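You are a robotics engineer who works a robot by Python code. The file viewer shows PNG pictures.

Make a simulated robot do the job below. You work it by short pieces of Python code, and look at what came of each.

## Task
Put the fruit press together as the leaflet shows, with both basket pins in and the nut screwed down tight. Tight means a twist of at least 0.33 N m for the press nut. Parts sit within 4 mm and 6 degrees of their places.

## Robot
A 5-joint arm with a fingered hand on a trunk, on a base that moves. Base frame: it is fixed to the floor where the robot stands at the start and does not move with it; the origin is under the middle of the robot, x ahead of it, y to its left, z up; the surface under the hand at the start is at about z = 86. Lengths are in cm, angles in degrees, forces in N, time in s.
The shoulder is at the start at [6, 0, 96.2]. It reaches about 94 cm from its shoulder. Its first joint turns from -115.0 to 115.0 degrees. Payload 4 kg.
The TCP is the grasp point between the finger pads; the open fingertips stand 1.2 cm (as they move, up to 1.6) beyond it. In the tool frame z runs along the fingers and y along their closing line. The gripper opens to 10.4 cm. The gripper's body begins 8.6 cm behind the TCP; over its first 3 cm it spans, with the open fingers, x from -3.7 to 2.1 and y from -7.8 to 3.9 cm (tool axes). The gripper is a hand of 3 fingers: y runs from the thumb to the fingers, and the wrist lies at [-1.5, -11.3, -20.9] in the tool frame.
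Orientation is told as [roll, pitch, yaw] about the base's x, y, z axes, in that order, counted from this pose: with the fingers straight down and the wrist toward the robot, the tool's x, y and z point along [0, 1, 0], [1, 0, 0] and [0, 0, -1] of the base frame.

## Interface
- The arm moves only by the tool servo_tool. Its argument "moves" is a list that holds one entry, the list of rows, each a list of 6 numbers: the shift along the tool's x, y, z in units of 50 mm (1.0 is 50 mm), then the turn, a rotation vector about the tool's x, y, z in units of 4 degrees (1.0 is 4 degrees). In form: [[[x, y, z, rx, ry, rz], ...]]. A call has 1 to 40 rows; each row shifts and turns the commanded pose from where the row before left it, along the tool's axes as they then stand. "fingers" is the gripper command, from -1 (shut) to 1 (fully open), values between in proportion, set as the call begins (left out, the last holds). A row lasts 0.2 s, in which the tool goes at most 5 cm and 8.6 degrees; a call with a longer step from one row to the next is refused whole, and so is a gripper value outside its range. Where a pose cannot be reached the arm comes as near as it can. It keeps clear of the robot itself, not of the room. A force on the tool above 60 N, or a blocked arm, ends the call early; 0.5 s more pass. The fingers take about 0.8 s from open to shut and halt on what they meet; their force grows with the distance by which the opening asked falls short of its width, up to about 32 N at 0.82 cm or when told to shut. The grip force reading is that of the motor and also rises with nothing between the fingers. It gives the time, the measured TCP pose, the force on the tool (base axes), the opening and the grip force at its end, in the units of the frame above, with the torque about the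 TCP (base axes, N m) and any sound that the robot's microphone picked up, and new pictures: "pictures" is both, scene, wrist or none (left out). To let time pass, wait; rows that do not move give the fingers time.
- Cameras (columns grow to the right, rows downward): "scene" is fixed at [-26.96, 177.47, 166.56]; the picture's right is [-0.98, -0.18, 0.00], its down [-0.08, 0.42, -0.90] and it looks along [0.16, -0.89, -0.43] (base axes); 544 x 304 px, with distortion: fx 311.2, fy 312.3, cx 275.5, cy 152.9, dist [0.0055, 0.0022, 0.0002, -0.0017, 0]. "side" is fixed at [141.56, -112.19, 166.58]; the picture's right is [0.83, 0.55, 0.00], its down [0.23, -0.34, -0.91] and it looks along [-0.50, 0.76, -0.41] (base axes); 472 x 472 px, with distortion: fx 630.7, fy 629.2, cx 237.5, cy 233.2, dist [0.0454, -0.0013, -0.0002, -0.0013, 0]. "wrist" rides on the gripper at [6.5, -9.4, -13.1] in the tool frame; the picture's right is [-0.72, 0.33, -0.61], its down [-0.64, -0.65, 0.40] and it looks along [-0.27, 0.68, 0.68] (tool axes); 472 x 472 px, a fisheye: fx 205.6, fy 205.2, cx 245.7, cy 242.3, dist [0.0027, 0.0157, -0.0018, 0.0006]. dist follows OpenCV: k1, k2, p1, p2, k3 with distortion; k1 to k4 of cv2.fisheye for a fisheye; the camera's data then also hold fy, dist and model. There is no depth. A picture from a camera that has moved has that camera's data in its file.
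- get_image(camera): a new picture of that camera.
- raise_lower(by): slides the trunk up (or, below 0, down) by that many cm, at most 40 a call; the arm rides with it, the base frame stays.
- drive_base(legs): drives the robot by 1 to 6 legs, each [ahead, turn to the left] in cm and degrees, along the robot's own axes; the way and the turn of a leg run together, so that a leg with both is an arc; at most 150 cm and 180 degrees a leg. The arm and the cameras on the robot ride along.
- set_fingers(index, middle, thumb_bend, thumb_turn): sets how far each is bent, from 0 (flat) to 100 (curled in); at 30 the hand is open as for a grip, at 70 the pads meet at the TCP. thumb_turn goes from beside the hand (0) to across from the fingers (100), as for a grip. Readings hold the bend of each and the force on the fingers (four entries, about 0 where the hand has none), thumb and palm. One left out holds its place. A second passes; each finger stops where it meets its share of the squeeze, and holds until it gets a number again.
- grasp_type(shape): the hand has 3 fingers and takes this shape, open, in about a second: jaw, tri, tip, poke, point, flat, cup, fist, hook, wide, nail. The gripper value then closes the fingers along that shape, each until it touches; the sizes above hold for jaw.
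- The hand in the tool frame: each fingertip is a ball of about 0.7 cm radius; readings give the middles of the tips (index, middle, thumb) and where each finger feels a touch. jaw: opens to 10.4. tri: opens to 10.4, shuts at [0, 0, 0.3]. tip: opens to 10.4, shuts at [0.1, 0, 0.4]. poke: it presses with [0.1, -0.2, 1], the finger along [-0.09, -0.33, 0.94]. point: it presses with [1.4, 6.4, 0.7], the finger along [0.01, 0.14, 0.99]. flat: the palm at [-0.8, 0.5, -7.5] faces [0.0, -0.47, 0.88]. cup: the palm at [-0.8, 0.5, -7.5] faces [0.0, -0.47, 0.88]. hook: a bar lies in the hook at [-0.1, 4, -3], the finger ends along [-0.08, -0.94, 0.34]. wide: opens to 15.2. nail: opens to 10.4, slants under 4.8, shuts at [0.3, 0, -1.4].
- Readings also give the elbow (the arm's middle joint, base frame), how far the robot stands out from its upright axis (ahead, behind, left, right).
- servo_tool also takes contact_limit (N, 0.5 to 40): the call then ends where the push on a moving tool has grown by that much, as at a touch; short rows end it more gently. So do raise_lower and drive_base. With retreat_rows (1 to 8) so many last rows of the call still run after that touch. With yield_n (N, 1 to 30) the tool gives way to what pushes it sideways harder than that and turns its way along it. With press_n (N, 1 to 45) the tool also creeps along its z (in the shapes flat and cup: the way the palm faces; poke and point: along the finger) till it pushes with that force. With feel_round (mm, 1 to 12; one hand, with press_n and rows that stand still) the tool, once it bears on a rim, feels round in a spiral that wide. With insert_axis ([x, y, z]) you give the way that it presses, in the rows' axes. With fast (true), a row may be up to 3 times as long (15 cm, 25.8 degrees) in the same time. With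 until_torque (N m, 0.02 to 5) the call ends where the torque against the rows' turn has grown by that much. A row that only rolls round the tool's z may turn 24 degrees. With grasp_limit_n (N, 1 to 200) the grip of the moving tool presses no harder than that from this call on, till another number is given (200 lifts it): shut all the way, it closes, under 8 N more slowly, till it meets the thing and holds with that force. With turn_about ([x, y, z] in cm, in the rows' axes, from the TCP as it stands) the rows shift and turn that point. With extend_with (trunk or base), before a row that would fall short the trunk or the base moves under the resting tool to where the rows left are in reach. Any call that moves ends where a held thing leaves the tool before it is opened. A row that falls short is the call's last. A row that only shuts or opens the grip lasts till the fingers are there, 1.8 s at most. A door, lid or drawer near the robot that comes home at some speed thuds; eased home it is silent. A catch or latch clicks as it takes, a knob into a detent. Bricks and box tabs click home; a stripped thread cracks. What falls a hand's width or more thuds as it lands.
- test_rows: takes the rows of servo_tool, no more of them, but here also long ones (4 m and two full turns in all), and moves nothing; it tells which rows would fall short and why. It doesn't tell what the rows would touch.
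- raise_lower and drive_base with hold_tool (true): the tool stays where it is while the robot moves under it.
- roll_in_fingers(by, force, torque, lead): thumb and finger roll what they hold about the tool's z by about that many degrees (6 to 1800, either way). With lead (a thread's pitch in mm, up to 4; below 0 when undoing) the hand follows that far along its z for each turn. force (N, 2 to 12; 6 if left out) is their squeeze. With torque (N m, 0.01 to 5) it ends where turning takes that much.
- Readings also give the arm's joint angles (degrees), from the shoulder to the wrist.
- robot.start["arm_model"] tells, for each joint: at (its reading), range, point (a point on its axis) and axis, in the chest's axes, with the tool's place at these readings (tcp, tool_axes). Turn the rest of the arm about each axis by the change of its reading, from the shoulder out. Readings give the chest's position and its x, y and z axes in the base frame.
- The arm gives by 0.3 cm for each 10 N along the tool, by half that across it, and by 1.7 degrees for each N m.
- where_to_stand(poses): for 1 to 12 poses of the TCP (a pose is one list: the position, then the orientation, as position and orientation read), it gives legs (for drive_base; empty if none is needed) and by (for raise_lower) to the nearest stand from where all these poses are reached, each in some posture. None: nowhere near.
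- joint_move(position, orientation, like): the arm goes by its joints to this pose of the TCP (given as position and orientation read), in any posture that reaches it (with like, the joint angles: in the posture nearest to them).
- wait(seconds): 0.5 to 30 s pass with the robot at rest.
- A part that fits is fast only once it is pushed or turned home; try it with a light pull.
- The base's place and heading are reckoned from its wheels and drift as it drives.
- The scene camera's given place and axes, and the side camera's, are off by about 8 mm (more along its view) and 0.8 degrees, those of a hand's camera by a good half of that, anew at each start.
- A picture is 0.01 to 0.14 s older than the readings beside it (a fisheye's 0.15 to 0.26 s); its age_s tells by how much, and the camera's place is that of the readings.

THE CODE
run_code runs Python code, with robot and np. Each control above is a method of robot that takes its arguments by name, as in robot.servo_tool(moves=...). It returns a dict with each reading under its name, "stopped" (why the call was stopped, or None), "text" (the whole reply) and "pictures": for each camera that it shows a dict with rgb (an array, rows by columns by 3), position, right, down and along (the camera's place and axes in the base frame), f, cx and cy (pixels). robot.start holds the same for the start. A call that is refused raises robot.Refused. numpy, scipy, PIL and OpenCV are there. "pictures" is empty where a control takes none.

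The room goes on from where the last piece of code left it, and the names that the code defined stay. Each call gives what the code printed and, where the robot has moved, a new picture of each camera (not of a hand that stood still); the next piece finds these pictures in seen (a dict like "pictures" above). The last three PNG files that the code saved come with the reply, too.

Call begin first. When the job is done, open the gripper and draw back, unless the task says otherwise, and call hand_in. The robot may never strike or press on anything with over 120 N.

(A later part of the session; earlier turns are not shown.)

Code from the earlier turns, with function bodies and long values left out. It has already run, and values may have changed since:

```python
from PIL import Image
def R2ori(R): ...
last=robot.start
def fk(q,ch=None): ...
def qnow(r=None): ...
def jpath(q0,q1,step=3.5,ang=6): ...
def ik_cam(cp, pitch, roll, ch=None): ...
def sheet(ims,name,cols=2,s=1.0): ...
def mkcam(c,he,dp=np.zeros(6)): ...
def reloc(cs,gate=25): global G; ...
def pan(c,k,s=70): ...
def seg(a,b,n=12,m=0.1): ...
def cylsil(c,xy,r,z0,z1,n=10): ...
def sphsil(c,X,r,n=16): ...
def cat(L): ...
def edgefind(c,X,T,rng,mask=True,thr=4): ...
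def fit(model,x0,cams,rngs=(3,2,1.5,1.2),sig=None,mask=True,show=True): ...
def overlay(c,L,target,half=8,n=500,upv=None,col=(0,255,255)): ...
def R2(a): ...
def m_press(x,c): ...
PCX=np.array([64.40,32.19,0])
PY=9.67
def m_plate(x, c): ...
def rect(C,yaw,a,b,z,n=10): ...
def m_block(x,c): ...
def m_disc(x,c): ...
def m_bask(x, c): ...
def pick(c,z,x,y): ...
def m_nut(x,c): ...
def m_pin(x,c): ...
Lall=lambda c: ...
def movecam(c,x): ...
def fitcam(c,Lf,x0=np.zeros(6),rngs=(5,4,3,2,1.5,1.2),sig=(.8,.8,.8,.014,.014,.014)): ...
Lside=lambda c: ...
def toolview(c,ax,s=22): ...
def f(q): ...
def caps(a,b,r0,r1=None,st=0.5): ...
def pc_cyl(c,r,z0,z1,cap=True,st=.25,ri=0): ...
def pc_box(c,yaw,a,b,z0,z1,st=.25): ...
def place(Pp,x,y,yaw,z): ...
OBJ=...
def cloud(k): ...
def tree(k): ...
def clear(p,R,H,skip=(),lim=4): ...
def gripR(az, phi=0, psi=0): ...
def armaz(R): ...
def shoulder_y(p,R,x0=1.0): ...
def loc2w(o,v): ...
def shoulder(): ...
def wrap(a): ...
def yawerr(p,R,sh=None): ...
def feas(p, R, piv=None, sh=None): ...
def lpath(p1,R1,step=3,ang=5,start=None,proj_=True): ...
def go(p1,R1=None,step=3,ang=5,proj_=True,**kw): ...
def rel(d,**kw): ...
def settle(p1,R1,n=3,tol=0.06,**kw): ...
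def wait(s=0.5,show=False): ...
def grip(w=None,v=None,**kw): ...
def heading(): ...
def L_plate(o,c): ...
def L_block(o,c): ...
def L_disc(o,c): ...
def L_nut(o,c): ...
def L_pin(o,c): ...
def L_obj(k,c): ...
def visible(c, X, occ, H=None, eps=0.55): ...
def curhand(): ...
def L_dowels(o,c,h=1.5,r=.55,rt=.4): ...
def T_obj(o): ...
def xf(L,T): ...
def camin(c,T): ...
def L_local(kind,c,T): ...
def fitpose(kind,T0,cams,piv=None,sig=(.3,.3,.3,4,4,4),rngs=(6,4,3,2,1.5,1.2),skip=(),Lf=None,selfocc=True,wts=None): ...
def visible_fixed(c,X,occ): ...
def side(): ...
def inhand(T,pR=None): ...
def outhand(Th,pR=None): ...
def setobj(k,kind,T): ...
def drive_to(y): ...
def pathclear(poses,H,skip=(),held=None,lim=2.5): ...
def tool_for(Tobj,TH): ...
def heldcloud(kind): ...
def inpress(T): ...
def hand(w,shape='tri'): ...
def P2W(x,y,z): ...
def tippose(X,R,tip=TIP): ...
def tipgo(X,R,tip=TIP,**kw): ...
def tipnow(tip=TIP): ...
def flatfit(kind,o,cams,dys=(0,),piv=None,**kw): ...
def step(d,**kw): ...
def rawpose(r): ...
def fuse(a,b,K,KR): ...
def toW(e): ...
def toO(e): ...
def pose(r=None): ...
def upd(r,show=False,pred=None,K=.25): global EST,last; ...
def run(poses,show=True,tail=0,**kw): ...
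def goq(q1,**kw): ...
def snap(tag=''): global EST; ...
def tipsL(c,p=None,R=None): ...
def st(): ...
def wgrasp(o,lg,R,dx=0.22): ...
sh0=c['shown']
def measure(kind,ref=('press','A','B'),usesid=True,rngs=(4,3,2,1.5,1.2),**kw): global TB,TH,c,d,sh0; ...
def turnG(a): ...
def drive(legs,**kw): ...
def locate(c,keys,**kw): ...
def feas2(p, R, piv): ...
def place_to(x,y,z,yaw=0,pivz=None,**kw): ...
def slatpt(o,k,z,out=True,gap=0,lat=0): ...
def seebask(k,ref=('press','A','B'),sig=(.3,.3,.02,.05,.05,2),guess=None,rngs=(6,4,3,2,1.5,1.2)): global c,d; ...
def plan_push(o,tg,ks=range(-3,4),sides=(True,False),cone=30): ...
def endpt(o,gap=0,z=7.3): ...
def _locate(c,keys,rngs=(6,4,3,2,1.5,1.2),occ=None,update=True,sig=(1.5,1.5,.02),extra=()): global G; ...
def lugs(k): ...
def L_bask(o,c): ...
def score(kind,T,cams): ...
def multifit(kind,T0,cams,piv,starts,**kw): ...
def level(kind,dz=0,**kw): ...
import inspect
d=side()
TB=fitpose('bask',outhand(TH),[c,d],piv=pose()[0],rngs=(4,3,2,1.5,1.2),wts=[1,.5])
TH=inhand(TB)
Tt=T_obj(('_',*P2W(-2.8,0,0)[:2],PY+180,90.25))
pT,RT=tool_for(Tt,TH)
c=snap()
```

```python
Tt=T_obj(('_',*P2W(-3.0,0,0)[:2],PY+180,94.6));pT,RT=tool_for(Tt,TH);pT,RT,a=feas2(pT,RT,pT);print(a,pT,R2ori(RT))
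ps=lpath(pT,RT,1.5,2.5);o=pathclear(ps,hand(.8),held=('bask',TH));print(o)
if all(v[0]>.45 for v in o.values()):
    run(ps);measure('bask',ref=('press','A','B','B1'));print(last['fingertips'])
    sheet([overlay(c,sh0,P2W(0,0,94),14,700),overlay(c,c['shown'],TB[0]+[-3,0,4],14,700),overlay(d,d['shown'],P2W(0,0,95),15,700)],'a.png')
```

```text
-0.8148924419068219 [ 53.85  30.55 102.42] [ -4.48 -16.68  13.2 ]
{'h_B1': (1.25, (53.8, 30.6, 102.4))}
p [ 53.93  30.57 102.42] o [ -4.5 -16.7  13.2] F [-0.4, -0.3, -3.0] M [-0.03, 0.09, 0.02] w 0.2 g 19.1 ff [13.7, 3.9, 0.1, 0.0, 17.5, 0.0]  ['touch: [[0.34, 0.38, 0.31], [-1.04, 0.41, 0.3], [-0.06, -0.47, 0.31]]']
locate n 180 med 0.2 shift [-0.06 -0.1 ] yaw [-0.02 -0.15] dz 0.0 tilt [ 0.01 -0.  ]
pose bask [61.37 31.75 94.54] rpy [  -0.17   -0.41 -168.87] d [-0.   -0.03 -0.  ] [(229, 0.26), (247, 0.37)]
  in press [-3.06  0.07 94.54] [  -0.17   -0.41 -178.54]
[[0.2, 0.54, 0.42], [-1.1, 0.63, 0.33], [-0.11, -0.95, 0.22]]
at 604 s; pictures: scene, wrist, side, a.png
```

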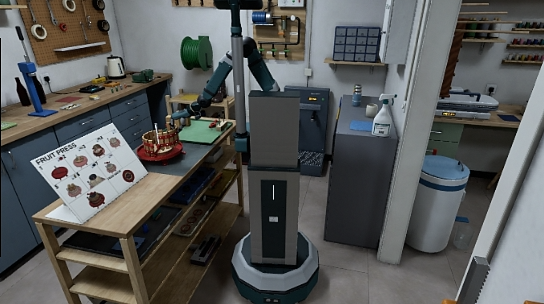

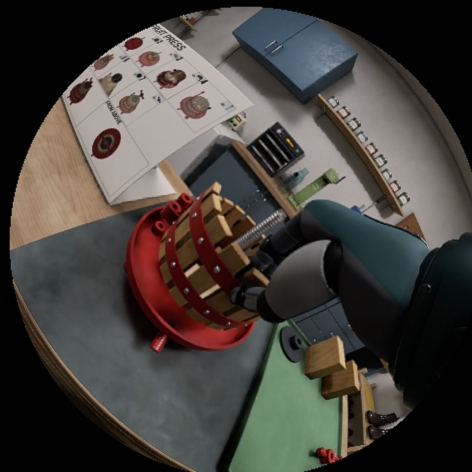

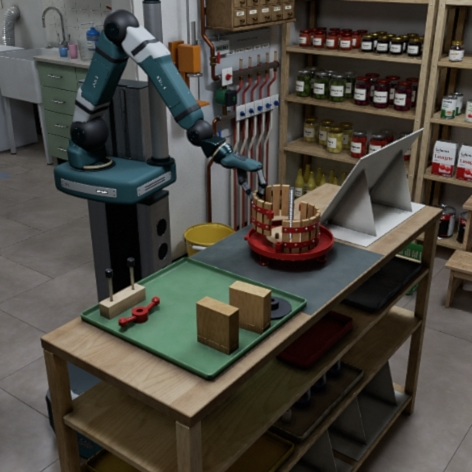

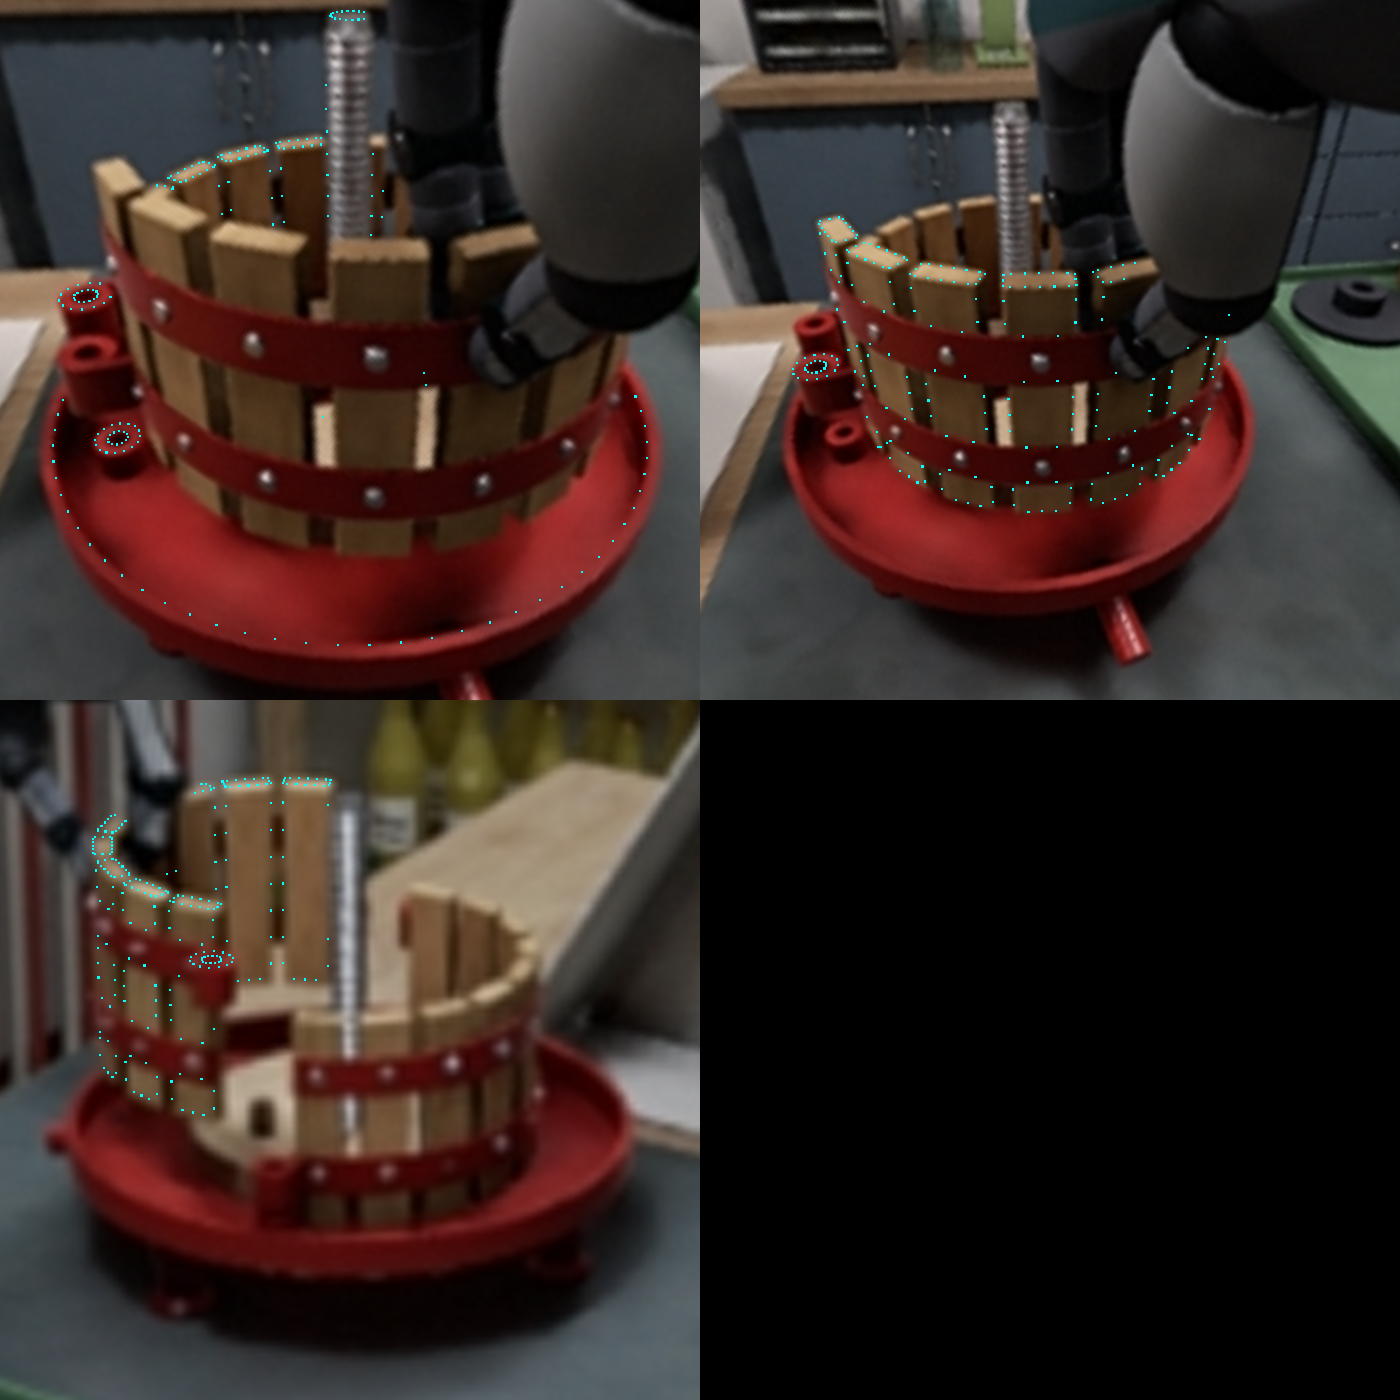

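```python
place_to(-2.6,0,90.65,180,step=.8,contact_limit=4)
measure('bask',ref=('press','A','B','B1'));print(last['fingertips'])
def lugT(T): return [inpress((T[0]+T[1]@[0,s*9.4,z],np.eye(3)))[0] for s,z in((1,7.95),(-1,3.55))]
print(lugT(TB))
sheet([overlay(c,sh0,P2W(0,0,94),14,700),overlay(c,c['shown'],P2W(-1,9,94),7,700),overlay(d,d['shown'],P2W(0,0,95),15,700)],'a.png')
```

```text
roll needed 2.4
p [54.22 30.65 98.44] o [ -2.2 -17.4  10.9] F [-0.3, -0.5, -1.6] M [0.02, 0.08, -0.01] w 0.13 g 19.8 ff [13.7, 4.8, 0.1, 0.0, 18.5, 0.1]  ['touch: [[0.44, 0.41, 0.33], [-1.03, 0.41, 0.34], [0.04, -0.49, 0.29]]']
locate n 196 med 0.24 shift [-0.02 -0.04] yaw [-0.01 -0.03] dz -0.08 tilt [-0.    0.03]
pose bask [61.77 32.41 90.35] rpy [  -3.08   -0.25 -168.22] d [ 0.16 -0.03 -0.18] [(134, 0.48), (184, 0.48)]
  in press [-2.56  0.66 90.35] [  -3.08   -0.25 -177.89]
[[1.27, 0.29, 0.28], [-1.11, 0.7, 0.36], [-0.1, -0.98, 0.17]]
[array([-2.16, -9.14, 97.78]), array([-2.88,  9.85, 94.4 ])]
at 607 s; pictures: scene, wrist, side, a.png
```

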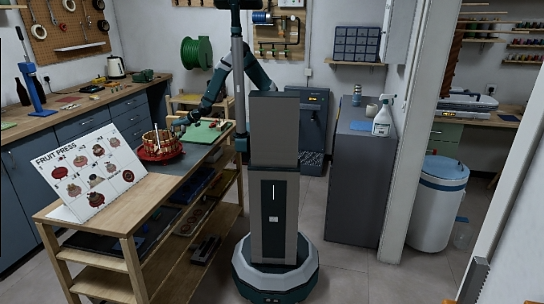

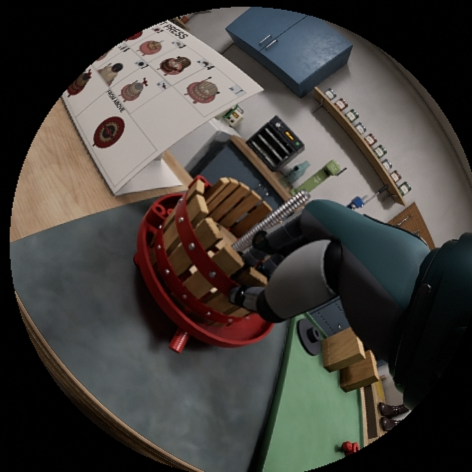

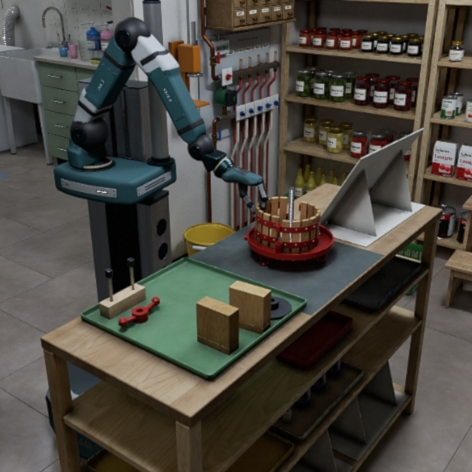

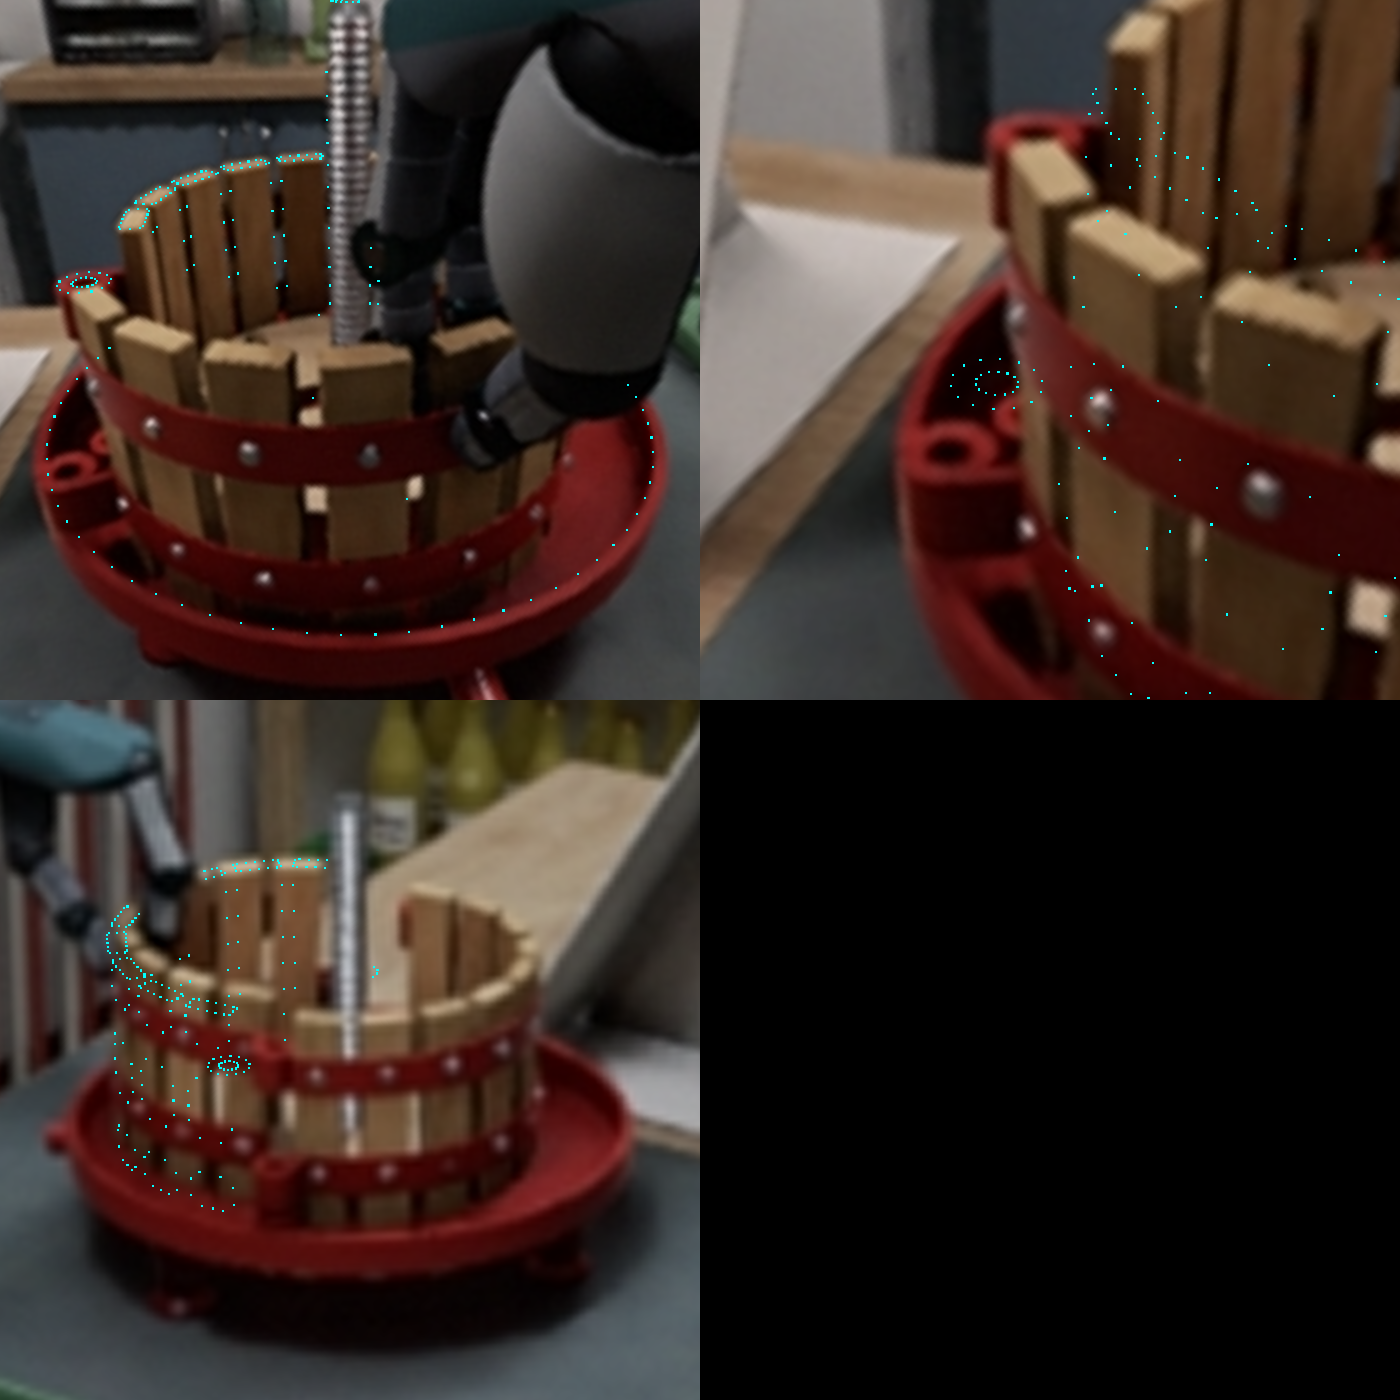

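```python
wait(show=True);print(last['fingertips'])
c=snap();locate(c,['press','B1'],rngs=(3,2,1.5,1.2),extra=[heldcloud('bask')]);d=side()
T0=T_obj(('_',*P2W(-2.6,0,0)[:2],PY+180,90.5))
TB=multifit('bask',T0,[c,d],pose()[0],[np.array([rx,ry,rz]) for rz in (6,10,14,18) for rx in (-2,0,2) for ry in (0,3)],wts=[1,.5],rngs=(4,3,2,1.5))
TH=inhand(TB);print(inpress(TB),lugT(TB))
sheet([overlay(c,c['shown'],P2W(-3,0,94),14,700),overlay(c,c['shown'],P2W(-1,9,94),7,700),overlay(d,d['shown'],P2W(0,0,95),15,700)],'a.png')
```

```text
p [54.16 30.62 98.38] o [ -2.2 -17.4  10.9] F [-0.2, -0.1, -2.4] M [-0.04, 0.06, 0.0] w 0.11 g 19.7 ff [13.0, 4.4, 0.0, 0.1, 17.3, 0.0]  ['mean force: [-0.23, 0.03, -1.95]', 'touch: [[0.61, 0.46, 0.42], [-1.23, 0.46, 0.39], [-0.08, -0.42, 0.3]]']
[[0.65, 0.58, 0.37], [-1.11, 0.7, 0.36], [-0.15, -0.85, 0.2]]
locate n 196 med 0.22 shift [ 0.04 -0.03] yaw [-0.01 -0.07] dz -0.04 tilt [0.   0.02]
scores [299, 299, 298, 298, 297, 297]
pose bask [61.51 32.68 90.46] rpy [   0.6   -0.7 -164.1] d [0.   0.   0.01] [(209, 0.27), (234, 0.59)]
(array([-2.76,  0.97, 90.46]), array([   0.6 ,   -0.7 , -173.77])) [array([-1.66, -8.28, 98.51]), array([-3.74, 10.35, 93.92])]
at 607 s; pictures: scene, wrist, side, a.png
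```

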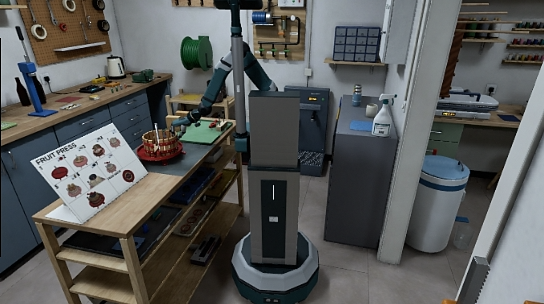

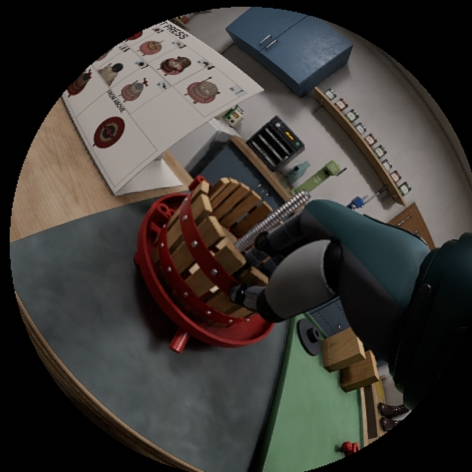

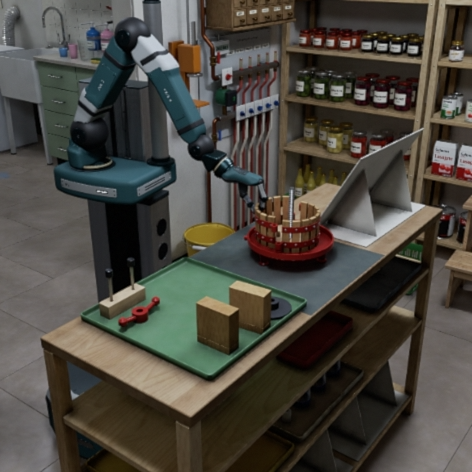

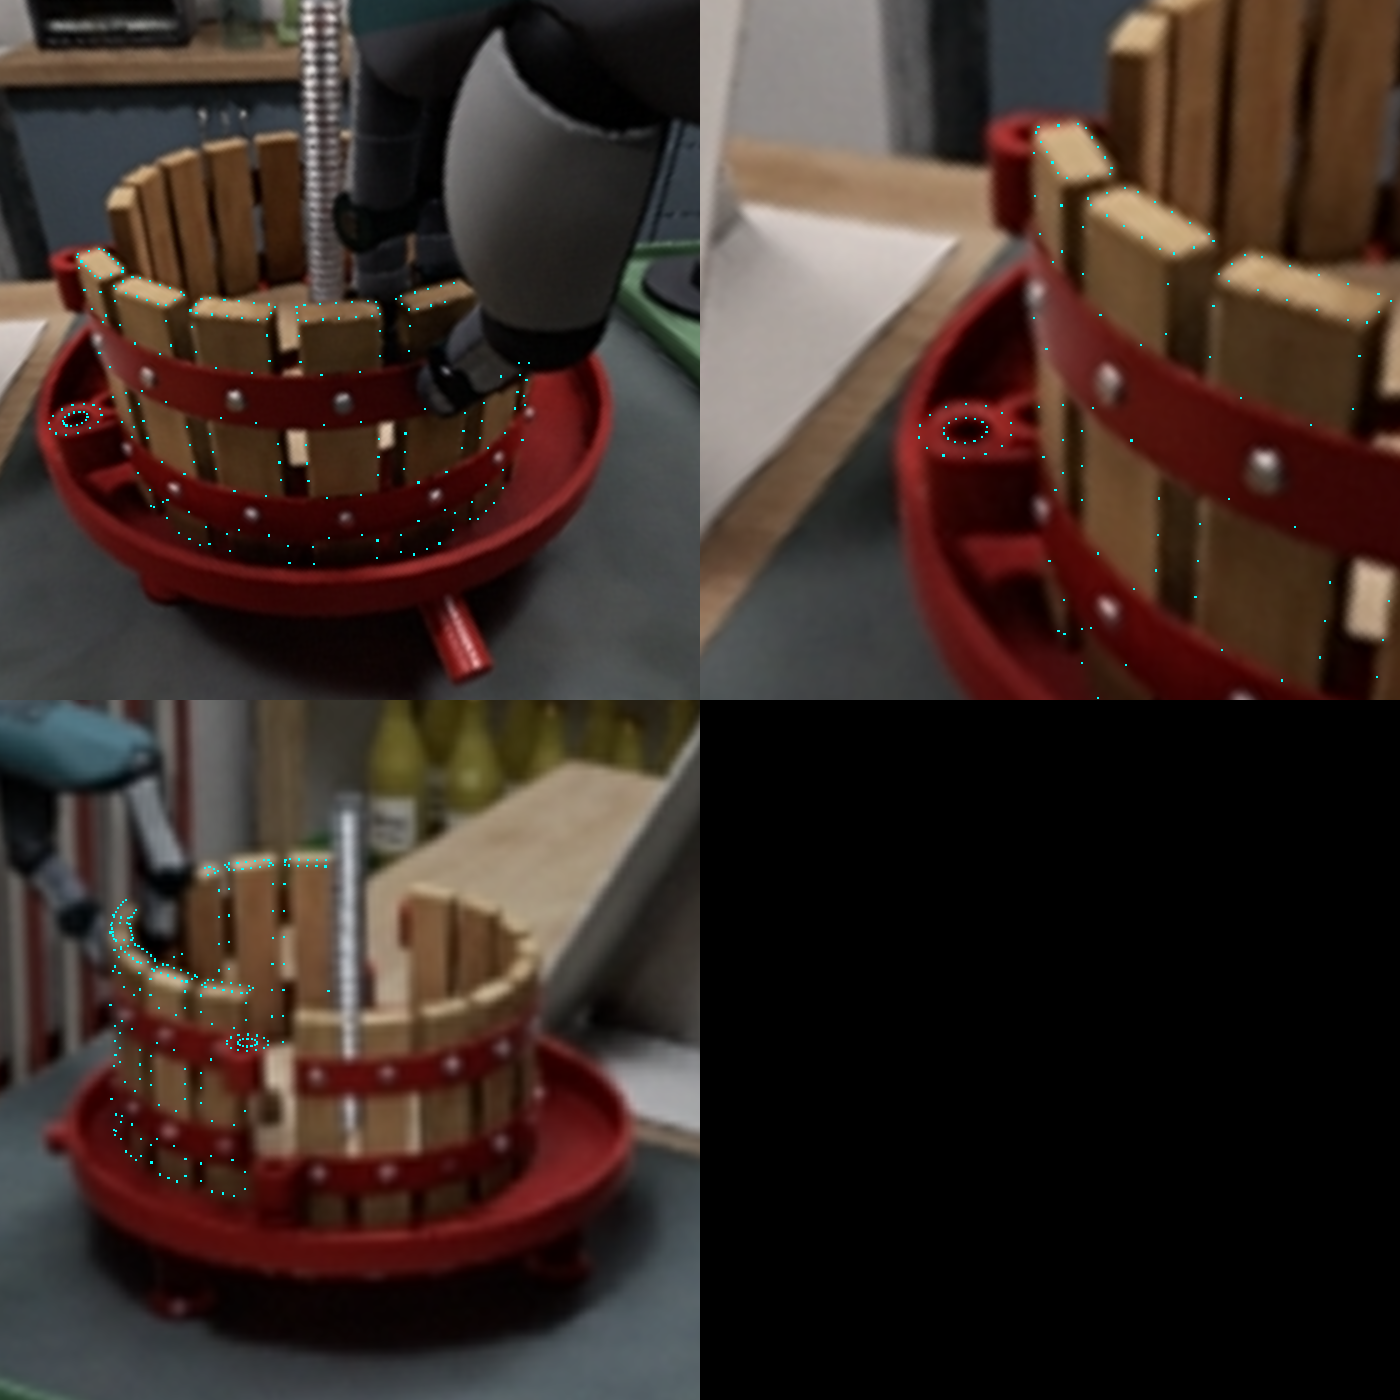

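```python
rel([0,0,-.35],step=.15,contact_limit=4);wait(show=True)
grip(3.0)
OBJ['B2']=('bask',*TB[0][:2],PY+186,90.25)
wait();c=snap();locate(c,['press','B1'],rngs=(3,2,1.5,1.2));d=side()
T0=T_obj(('_',*P2W(-2.7,.5,0)[:2],PY+183,90.25));pv=P2W(-10.2,0,98)
TB=multifit('bask',T0,[c,d],pv,[np.array([0,0,rz,dx,0,0]) for rz in (-6,-3,0,3,6,9) for dx in (-.5,0,.5)],wts=[1,.5],rngs=(4,3,2,1.5),sig=(.3,.3,.1,.5,.5,4),skip=['B2'])
print(inpress(TB),lugT(TB))
sheet([overlay(c,c['shown'],P2W(-3,0,94),14,700),overlay(c,c['shown'],P2W(-1,9,94),7,700),overlay(d,d['shown'],P2W(0,0,95),15,700)],'a.png')
```

```text
p [54.19 30.7  98.22] o [ -2.1 -17.4  10.9] F [0.2, 0.1, -1.5] M [0.02, 0.04, -0.03] w 0.11 g 20.1 ff [30.9, 6.7, 0.0, 0.0, 16.1, 0.1] STOP stopped in row 3: the force on the tool changed by as much as was aske ['touch: [[0.71, 0.53, 0.41], [-1.03, 0.25, 0.22], [0.03, -0.34, 0.26]]']
p [54.2  30.69 98.22] o [ -2.1 -17.4  10.9] F [-0.5, -1.2, -1.7] M [-0.01, 0.01, -0.02] w 0.16 g 19.8 ff [31.6, 8.5, 0.0, 0.0, 19.8, 0.0]  ['mean force: [0.4, -0.18, -1.67]', 'touch: [[1.29, 0.41, 0.54], [-1.02, 0.41, 0.35], [0.22, -0.46, 0.37]]']
p [54.19 30.69 98.21] o [ -2.2 -17.4  10.9] F [0.6, 0.9, -0.1] M [-0.02, -0.01, -0.01] w 3.14 g 0.0 ff [0.0, 0.0, 0.1, 0.1, 0.0, 0.0]  ['mean force: [0.02, -0.12, -0.67]']
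   tips [[0.58, 2.17, 0.37], [-1.08, 2.16, 0.4], [-0.02, -2.3, 0.31]]
locate n 210 med 0.26 shift [-0.03  0.07] yaw [-0.01 -0.06] dz 0.0 tilt [0.03 0.01]
scores [381, 381, 380, 375, 374, 373]
pose bask [61.72 32.2  90.26] rpy [  -0.14   -0.09 -169.64] d [0.01 0.   0.01] [(196, 0.21), (235, 0.3)]
(array([-2.64,  0.46, 90.26]), array([  -0.14,   -0.09, -179.31])) [array([-2.52, -8.96, 98.18]), array([-2.75,  9.85, 93.83])]
at 611 s; pictures: scene, wrist, side, a.png
```

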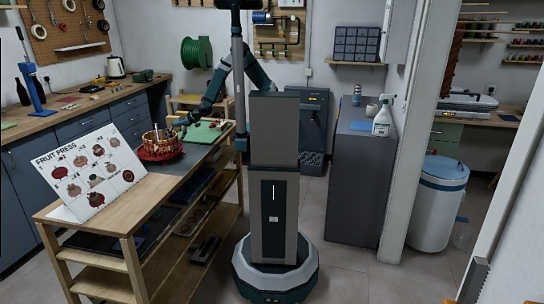

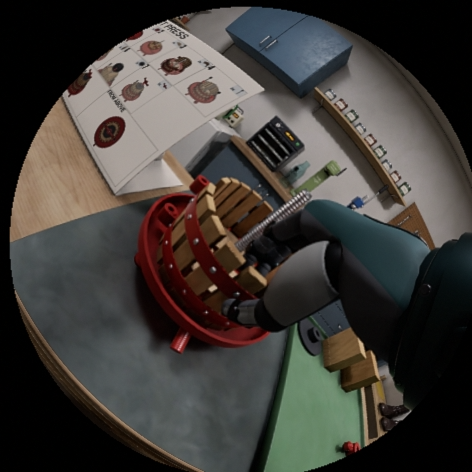

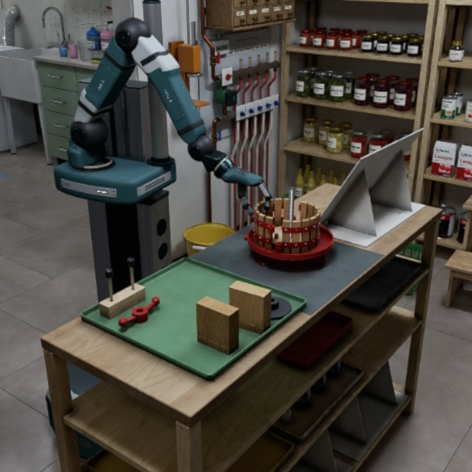

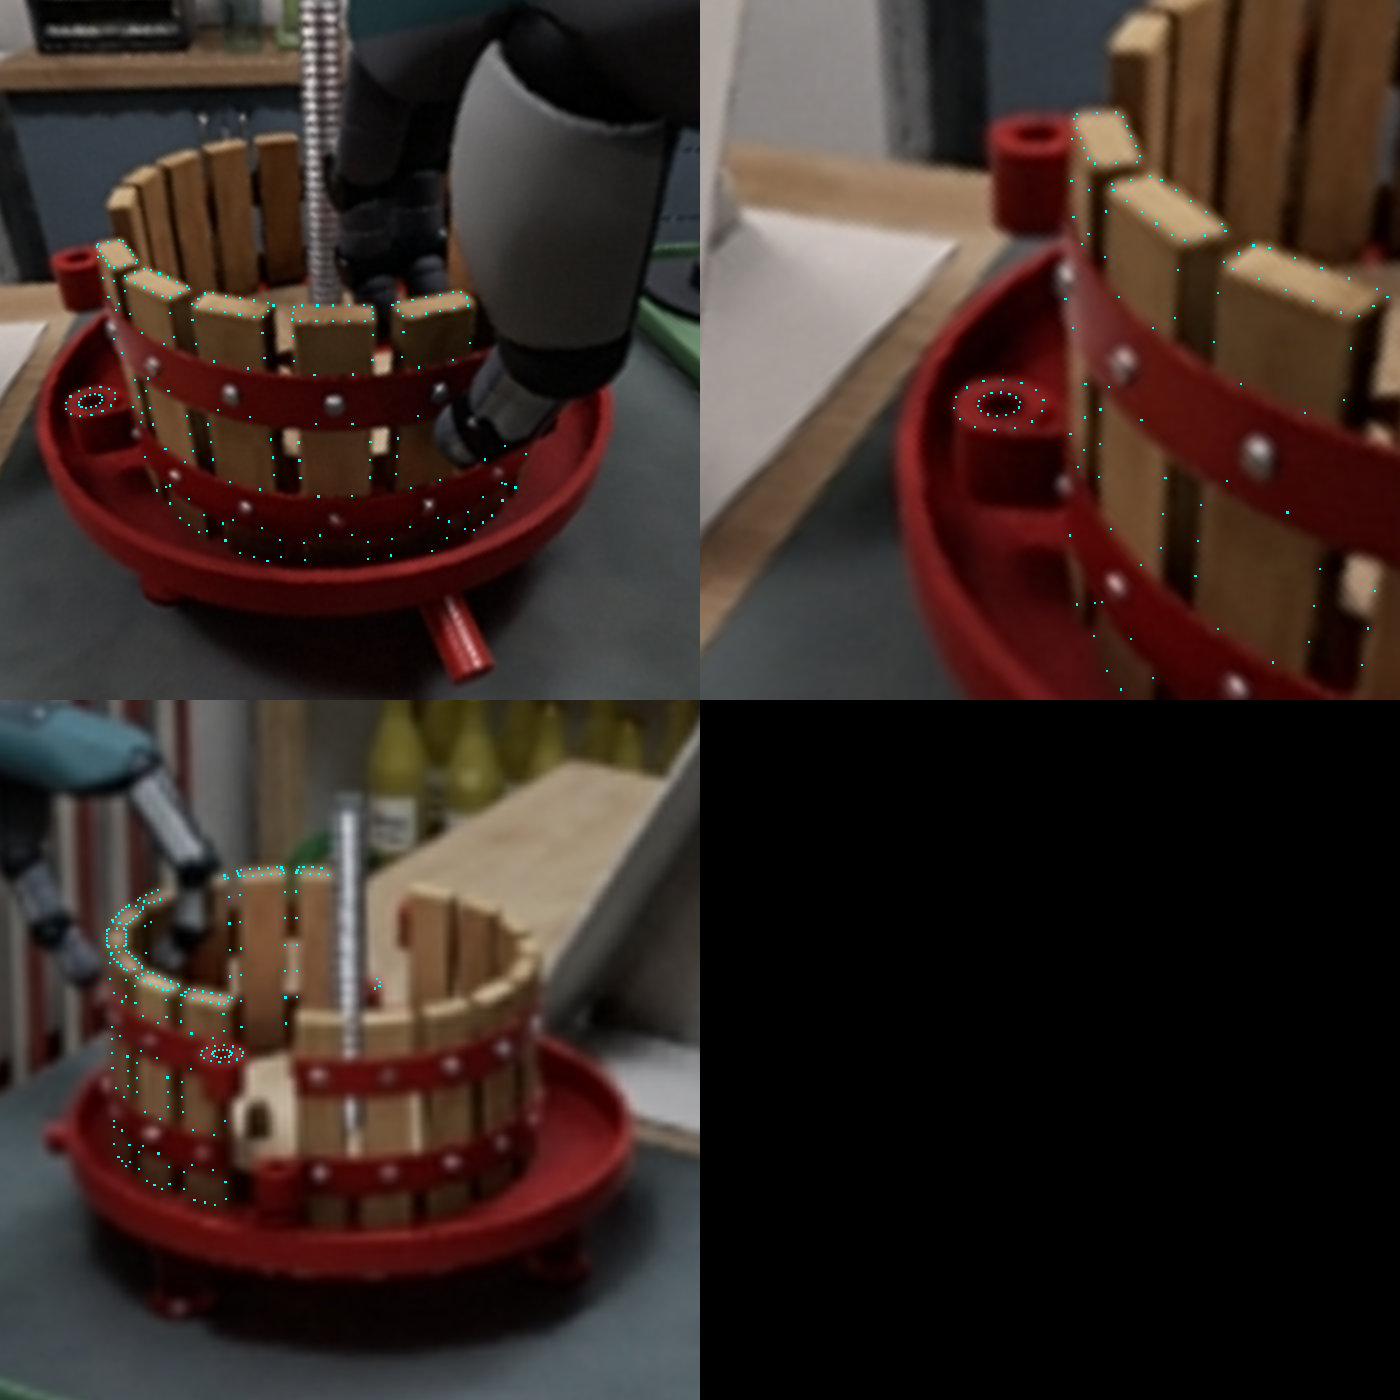

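```python
setobj('B2','bask',TB);OBJ['B2']=OBJ['B2'][:4]+(90.25,)
grip(2.2)
FT2=np.array([-.02,-1.9,.3]);Rn=gripR(10,0,-10);H2=hand(2.2)
tg2=('bask',*PCX[:2],PY+180,90.25)
def pushB(frac,lat,k=0,z=5.3):
    o=OBJ['B2'];e=(loc2w(tg2,R2(20*k)@[8,lat,0])-loc2w(o,R2(20*k)@[8,lat,0]))
    X0=slatpt(o,k,z,True,.35,lat);X1=slatpt(o,k,z,True,0,lat);X2=X1+e*frac
    print(clear(*tippose(X0,Rn,FT2),H2),clear(*tippose(X2,Rn,FT2),H2,skip=['B2']))
    return X0,X1,X2
X0,X1,X2=pushB(.55,-.5)
print(clear(*tippose(X1+(X2-X1)/.55,Rn,FT2),H2,skip=['B2']))
tipgo(X0,Rn,FT2,step=.8,contact_limit=4);tipgo(X1,Rn,FT2,step=.2,show=False);tipgo(X2,Rn,FT2,step=.2,contact_limit=4)
OBJ['B2']=('bask',*(np.array(OBJ['B2'][1:3])+(X2-X1)[:2]),OBJ['B2'][3],90.25)
T=seebask('B2',ref=('press','B1'));print(last['fingertips'])
sheet([overlay(c,c['shown'],P2W(-3,0,94),14,700),overlay(d,d['shown'],P2W(0,0,95),15,700)],'a.png')
```

```text
B2 [  61.72   32.2  -169.64   90.26]
p [54.15 30.75 98.23] o [ -2.2 -17.4  10.9] F [0.1, -0.7, 0.0] M [0.02, 0.03, -0.01] w 2.01 g 0.1 ff [0.0, 0.1, 0.0, 0.1, 0.0, 0.0]  ['mean force: [-0.09, -0.29, 0.23]']
   tips [[0.57, 1.23, 0.17], [-1.14, 1.4, 0.31], [0.17, -0.98, 0.09]]
{'press': (2.95, (0.0, -1.8, 0.3)), 'B': (3.38, (-0.8, 1.8, 0.4)), 'B2': (0.25, (0.0, -1.8, 0.3))} {'press': (2.33, (-1.2, 4.8, -3.3)), 'B': (3.23, (-0.8, 1.8, 0.4))}
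{'press': (1.19, (-1.2, 4.8, -3.3)), 'B': (2.61, (0.9, 1.8, 0.4))}
p [54.53 31.38 96.23] o [ 0.  -9.9  9.2] F [-0.4, -0.7, 1.5] M [-0.01, 0.0, 0.01] w 2.27 g 0.0 ff [0.1, 0.0, 0.0, 0.1, 0.0, 0.0]  
p [56.3  31.46 96.21] o [ -0.1 -10.3   9.2] F [-0.6, -0.3, -1.2] M [-0.01, 0.01, -0.02] w 2.32 g 0.1 ff [0.0, 0.0, 0.0, 0.0, 0.6, 0.1]  ['touch: [-, -, [-0.02, -1.2, 0.37]]']
locate n 212 med 0.23 shift [-0.05  0.  ] yaw [-0.01 -0.07] dz 0.0 tilt [0.01 0.02]
pose bask [63.17 32.16 90.26] rpy [  -0.02   -0.   -171.07] d [-0.02 -0.09  0.01] [(200, 0.28), (239, 0.45)]
B2 [  63.17   32.16 -171.07   90.26]
   B2 (array([-1.22,  0.17, 90.26]), array([ -0.02,  -0.  , 179.26])) high lug [-1.34 -9.23] low lug [-1.1   9.57]
[[0.6, 1.82, 0.49], [-1.17, 1.78, 0.41], [0.0, -1.9, 0.32]]
at 617 s; pictures: scene, wrist, side, a.png
```

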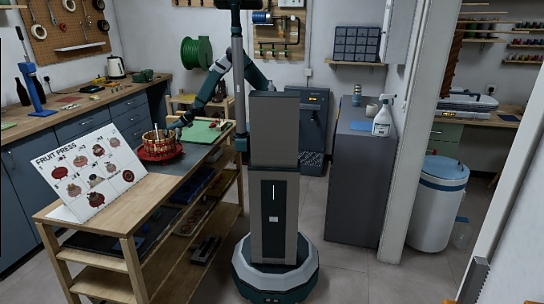

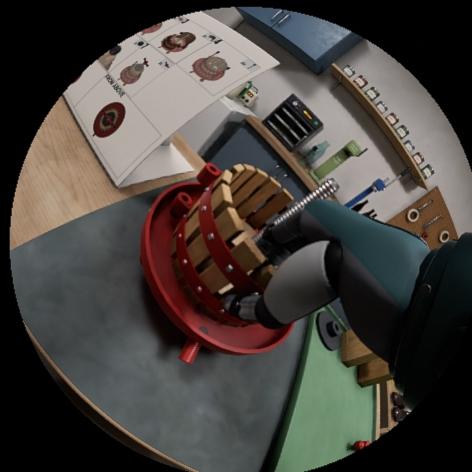

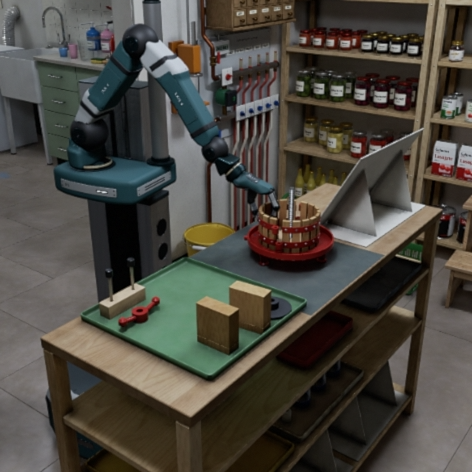

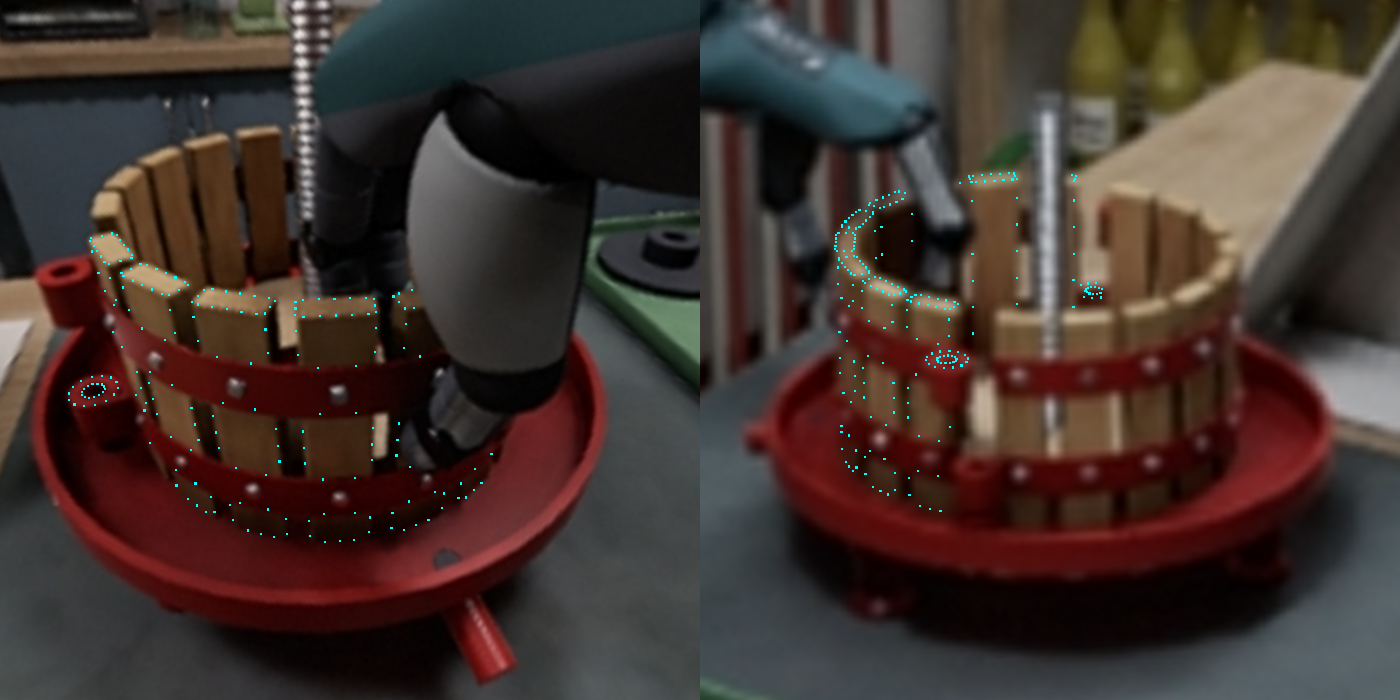

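```python
X0,X1,X2=pushB(.75,.3)
tipgo(tipnow(FT2) if False else pose()[0]+pose()[1]@FT2-R2(PY)@[.3,0,0],Rn,FT2,step=.3,show=False)
tipgo(X0,Rn,FT2,step=.5,show=False);tipgo(X1,Rn,FT2,step=.2,show=False);tipgo(X2,Rn,FT2,step=.15,contact_limit=4)
OBJ['B2']=('bask',*(np.array(OBJ['B2'][1:3])+(X2-X1)[:2]),OBJ['B2'][3],90.25)
T=seebask('B2',ref=('press','B1'),rngs=(3,2,1.5,1.2));print(last['fingertips'])
sheet([overlay(c,c['shown'],P2W(-3,0,94),14,700),overlay(d,d['shown'],P2W(0,0,95),15,700)],'a.png')
```

```text
{'press': (2.87, (-1.2, 4.8, -3.3)), 'B': (3.23, (-0.8, 1.8, 0.4)), 'B2': (0.26, (0.0, -1.8, 0.3))} {'press': (1.78, (-1.2, 4.8, -3.3)), 'B': (2.9, (-0.8, 1.8, 0.4))}
p [57.35 30.72 96.2 ] o [  0.  -10.1   8.2] F [-1.1, 0.2, 0.1] M [0.02, 0.0, -0.01] w 2.25 g 0.1 ff [0.0, 0.1, 0.0, 0.0, 0.9, 0.1]  ['touch: [-, -, [-0.05, -1.16, 0.35]]']
locate n 222 med 0.23 shift [0.04 0.05] yaw [-0.01 -0.08] dz 0.02 tilt [0.05 0.  ]
pose bask [64.22 32.21 90.26] rpy [  -0.03   -0.01 -170.83] d [0.11 0.1  0.01] [(202, 0.26), (206, 0.44)]
B2 [  64.22   32.21 -170.83   90.26]
   B2 (array([-0.18,  0.05, 90.26]), array([ -0.03,  -0.01, 179.5 ])) high lug [-0.26 -9.35] low lug [-0.1   9.45]
[[0.6, 1.82, 0.49], [-1.17, 1.78, 0.41], [0.04, -1.96, 0.33]]
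at 621 s; pictures: scene, wrist, side, a.png
```

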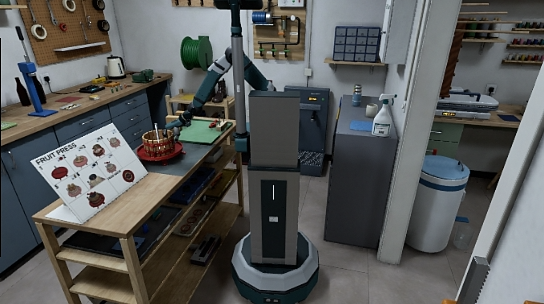

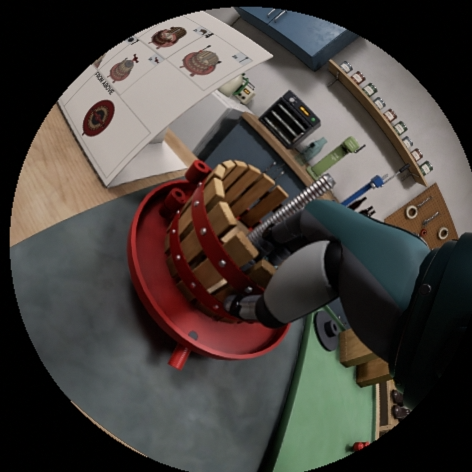

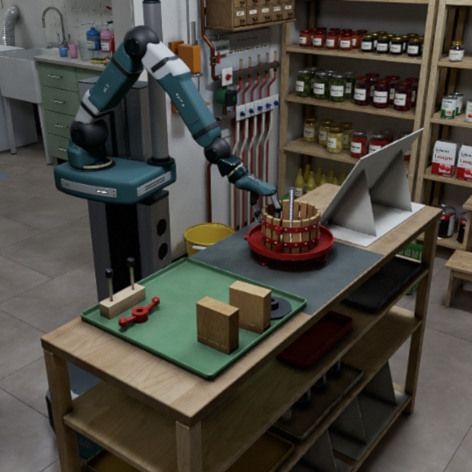

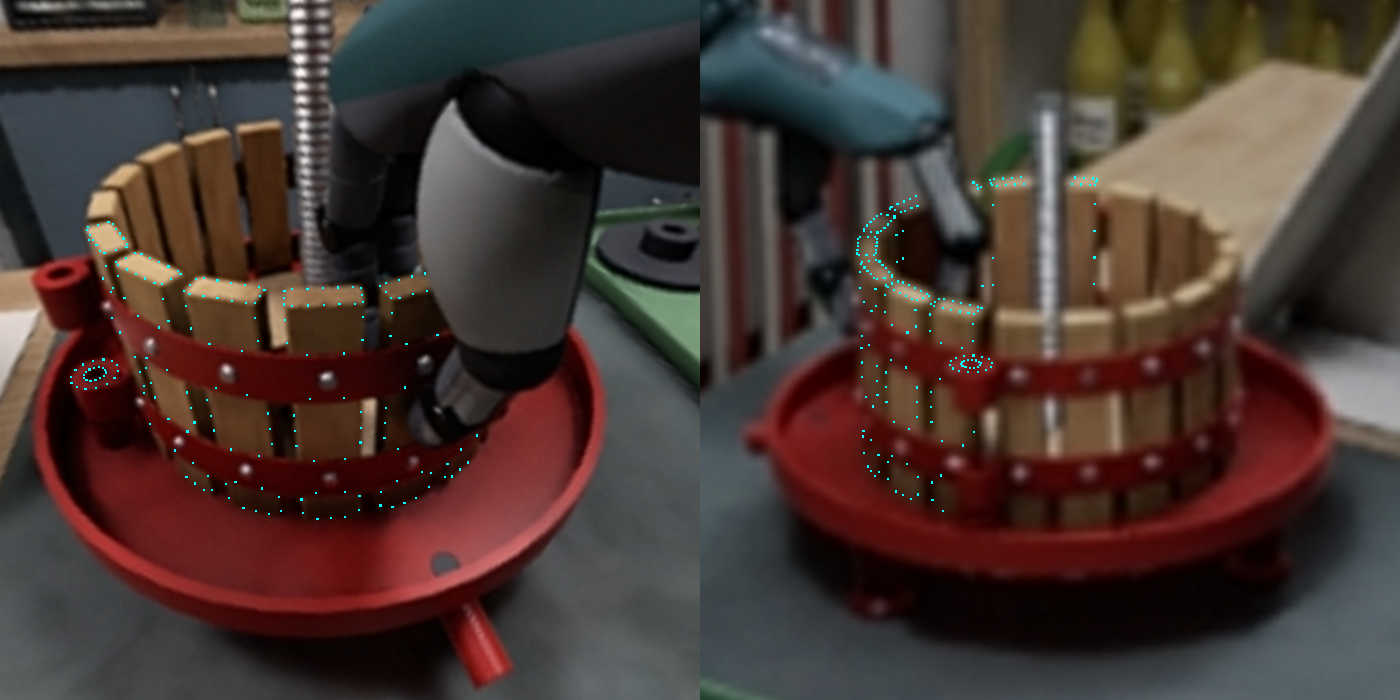

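```python
rel(R2(PY)@[-.8,0,0],step=.4,show=False);rel([0,0,9],step=1.5)
def campose(cp,pitch,roll):
    cpo=toO((np.array(cp,float),np.eye(3)))[0]
    q,e=ik_cam(cpo,pitch,roll);p,R,_=fk(q);return toW((p,R)),q,e
for cp in (P2W(0,-9.41,108),P2W(0,9.41,114.5)):
  for pitch in (143,125,110):
    for roll in (0,):
        (p,R),q,e=campose(cp,pitch,roll);print(pitch,roll,p,R2ori(R).round(0),q.round(0),round(e,2),clear(p,R,H2))
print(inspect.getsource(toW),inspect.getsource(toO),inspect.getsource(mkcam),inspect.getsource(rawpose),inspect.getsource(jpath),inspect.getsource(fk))
```

```text
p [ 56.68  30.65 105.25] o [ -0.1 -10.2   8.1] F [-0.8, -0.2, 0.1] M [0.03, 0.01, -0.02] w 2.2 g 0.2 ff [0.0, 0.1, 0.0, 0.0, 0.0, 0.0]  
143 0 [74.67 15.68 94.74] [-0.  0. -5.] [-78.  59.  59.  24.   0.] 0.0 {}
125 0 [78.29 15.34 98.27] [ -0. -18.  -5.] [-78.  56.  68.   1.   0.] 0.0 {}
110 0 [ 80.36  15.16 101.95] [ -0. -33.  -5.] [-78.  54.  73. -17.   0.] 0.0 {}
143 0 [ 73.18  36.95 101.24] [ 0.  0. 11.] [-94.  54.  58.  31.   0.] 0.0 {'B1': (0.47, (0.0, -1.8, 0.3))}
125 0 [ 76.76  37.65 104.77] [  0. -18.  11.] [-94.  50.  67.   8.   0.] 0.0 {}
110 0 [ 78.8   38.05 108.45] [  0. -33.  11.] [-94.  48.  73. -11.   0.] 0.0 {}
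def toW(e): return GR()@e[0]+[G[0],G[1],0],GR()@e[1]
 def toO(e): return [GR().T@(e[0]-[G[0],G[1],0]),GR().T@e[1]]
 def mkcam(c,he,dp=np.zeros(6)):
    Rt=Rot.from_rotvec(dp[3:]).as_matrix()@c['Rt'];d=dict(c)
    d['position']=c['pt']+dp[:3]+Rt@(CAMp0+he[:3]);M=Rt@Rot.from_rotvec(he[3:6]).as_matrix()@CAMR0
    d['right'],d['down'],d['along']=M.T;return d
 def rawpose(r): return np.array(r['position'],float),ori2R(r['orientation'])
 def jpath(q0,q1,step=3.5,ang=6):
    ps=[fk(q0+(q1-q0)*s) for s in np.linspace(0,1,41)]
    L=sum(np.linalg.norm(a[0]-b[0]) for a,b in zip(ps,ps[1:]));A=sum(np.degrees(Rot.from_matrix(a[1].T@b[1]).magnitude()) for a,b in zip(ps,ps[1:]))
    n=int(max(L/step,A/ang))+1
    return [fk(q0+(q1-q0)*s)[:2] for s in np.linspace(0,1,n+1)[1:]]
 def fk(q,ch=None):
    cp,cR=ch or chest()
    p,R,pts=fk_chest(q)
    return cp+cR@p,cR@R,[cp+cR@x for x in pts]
at 624 s; pictures: scene, wrist, side
```

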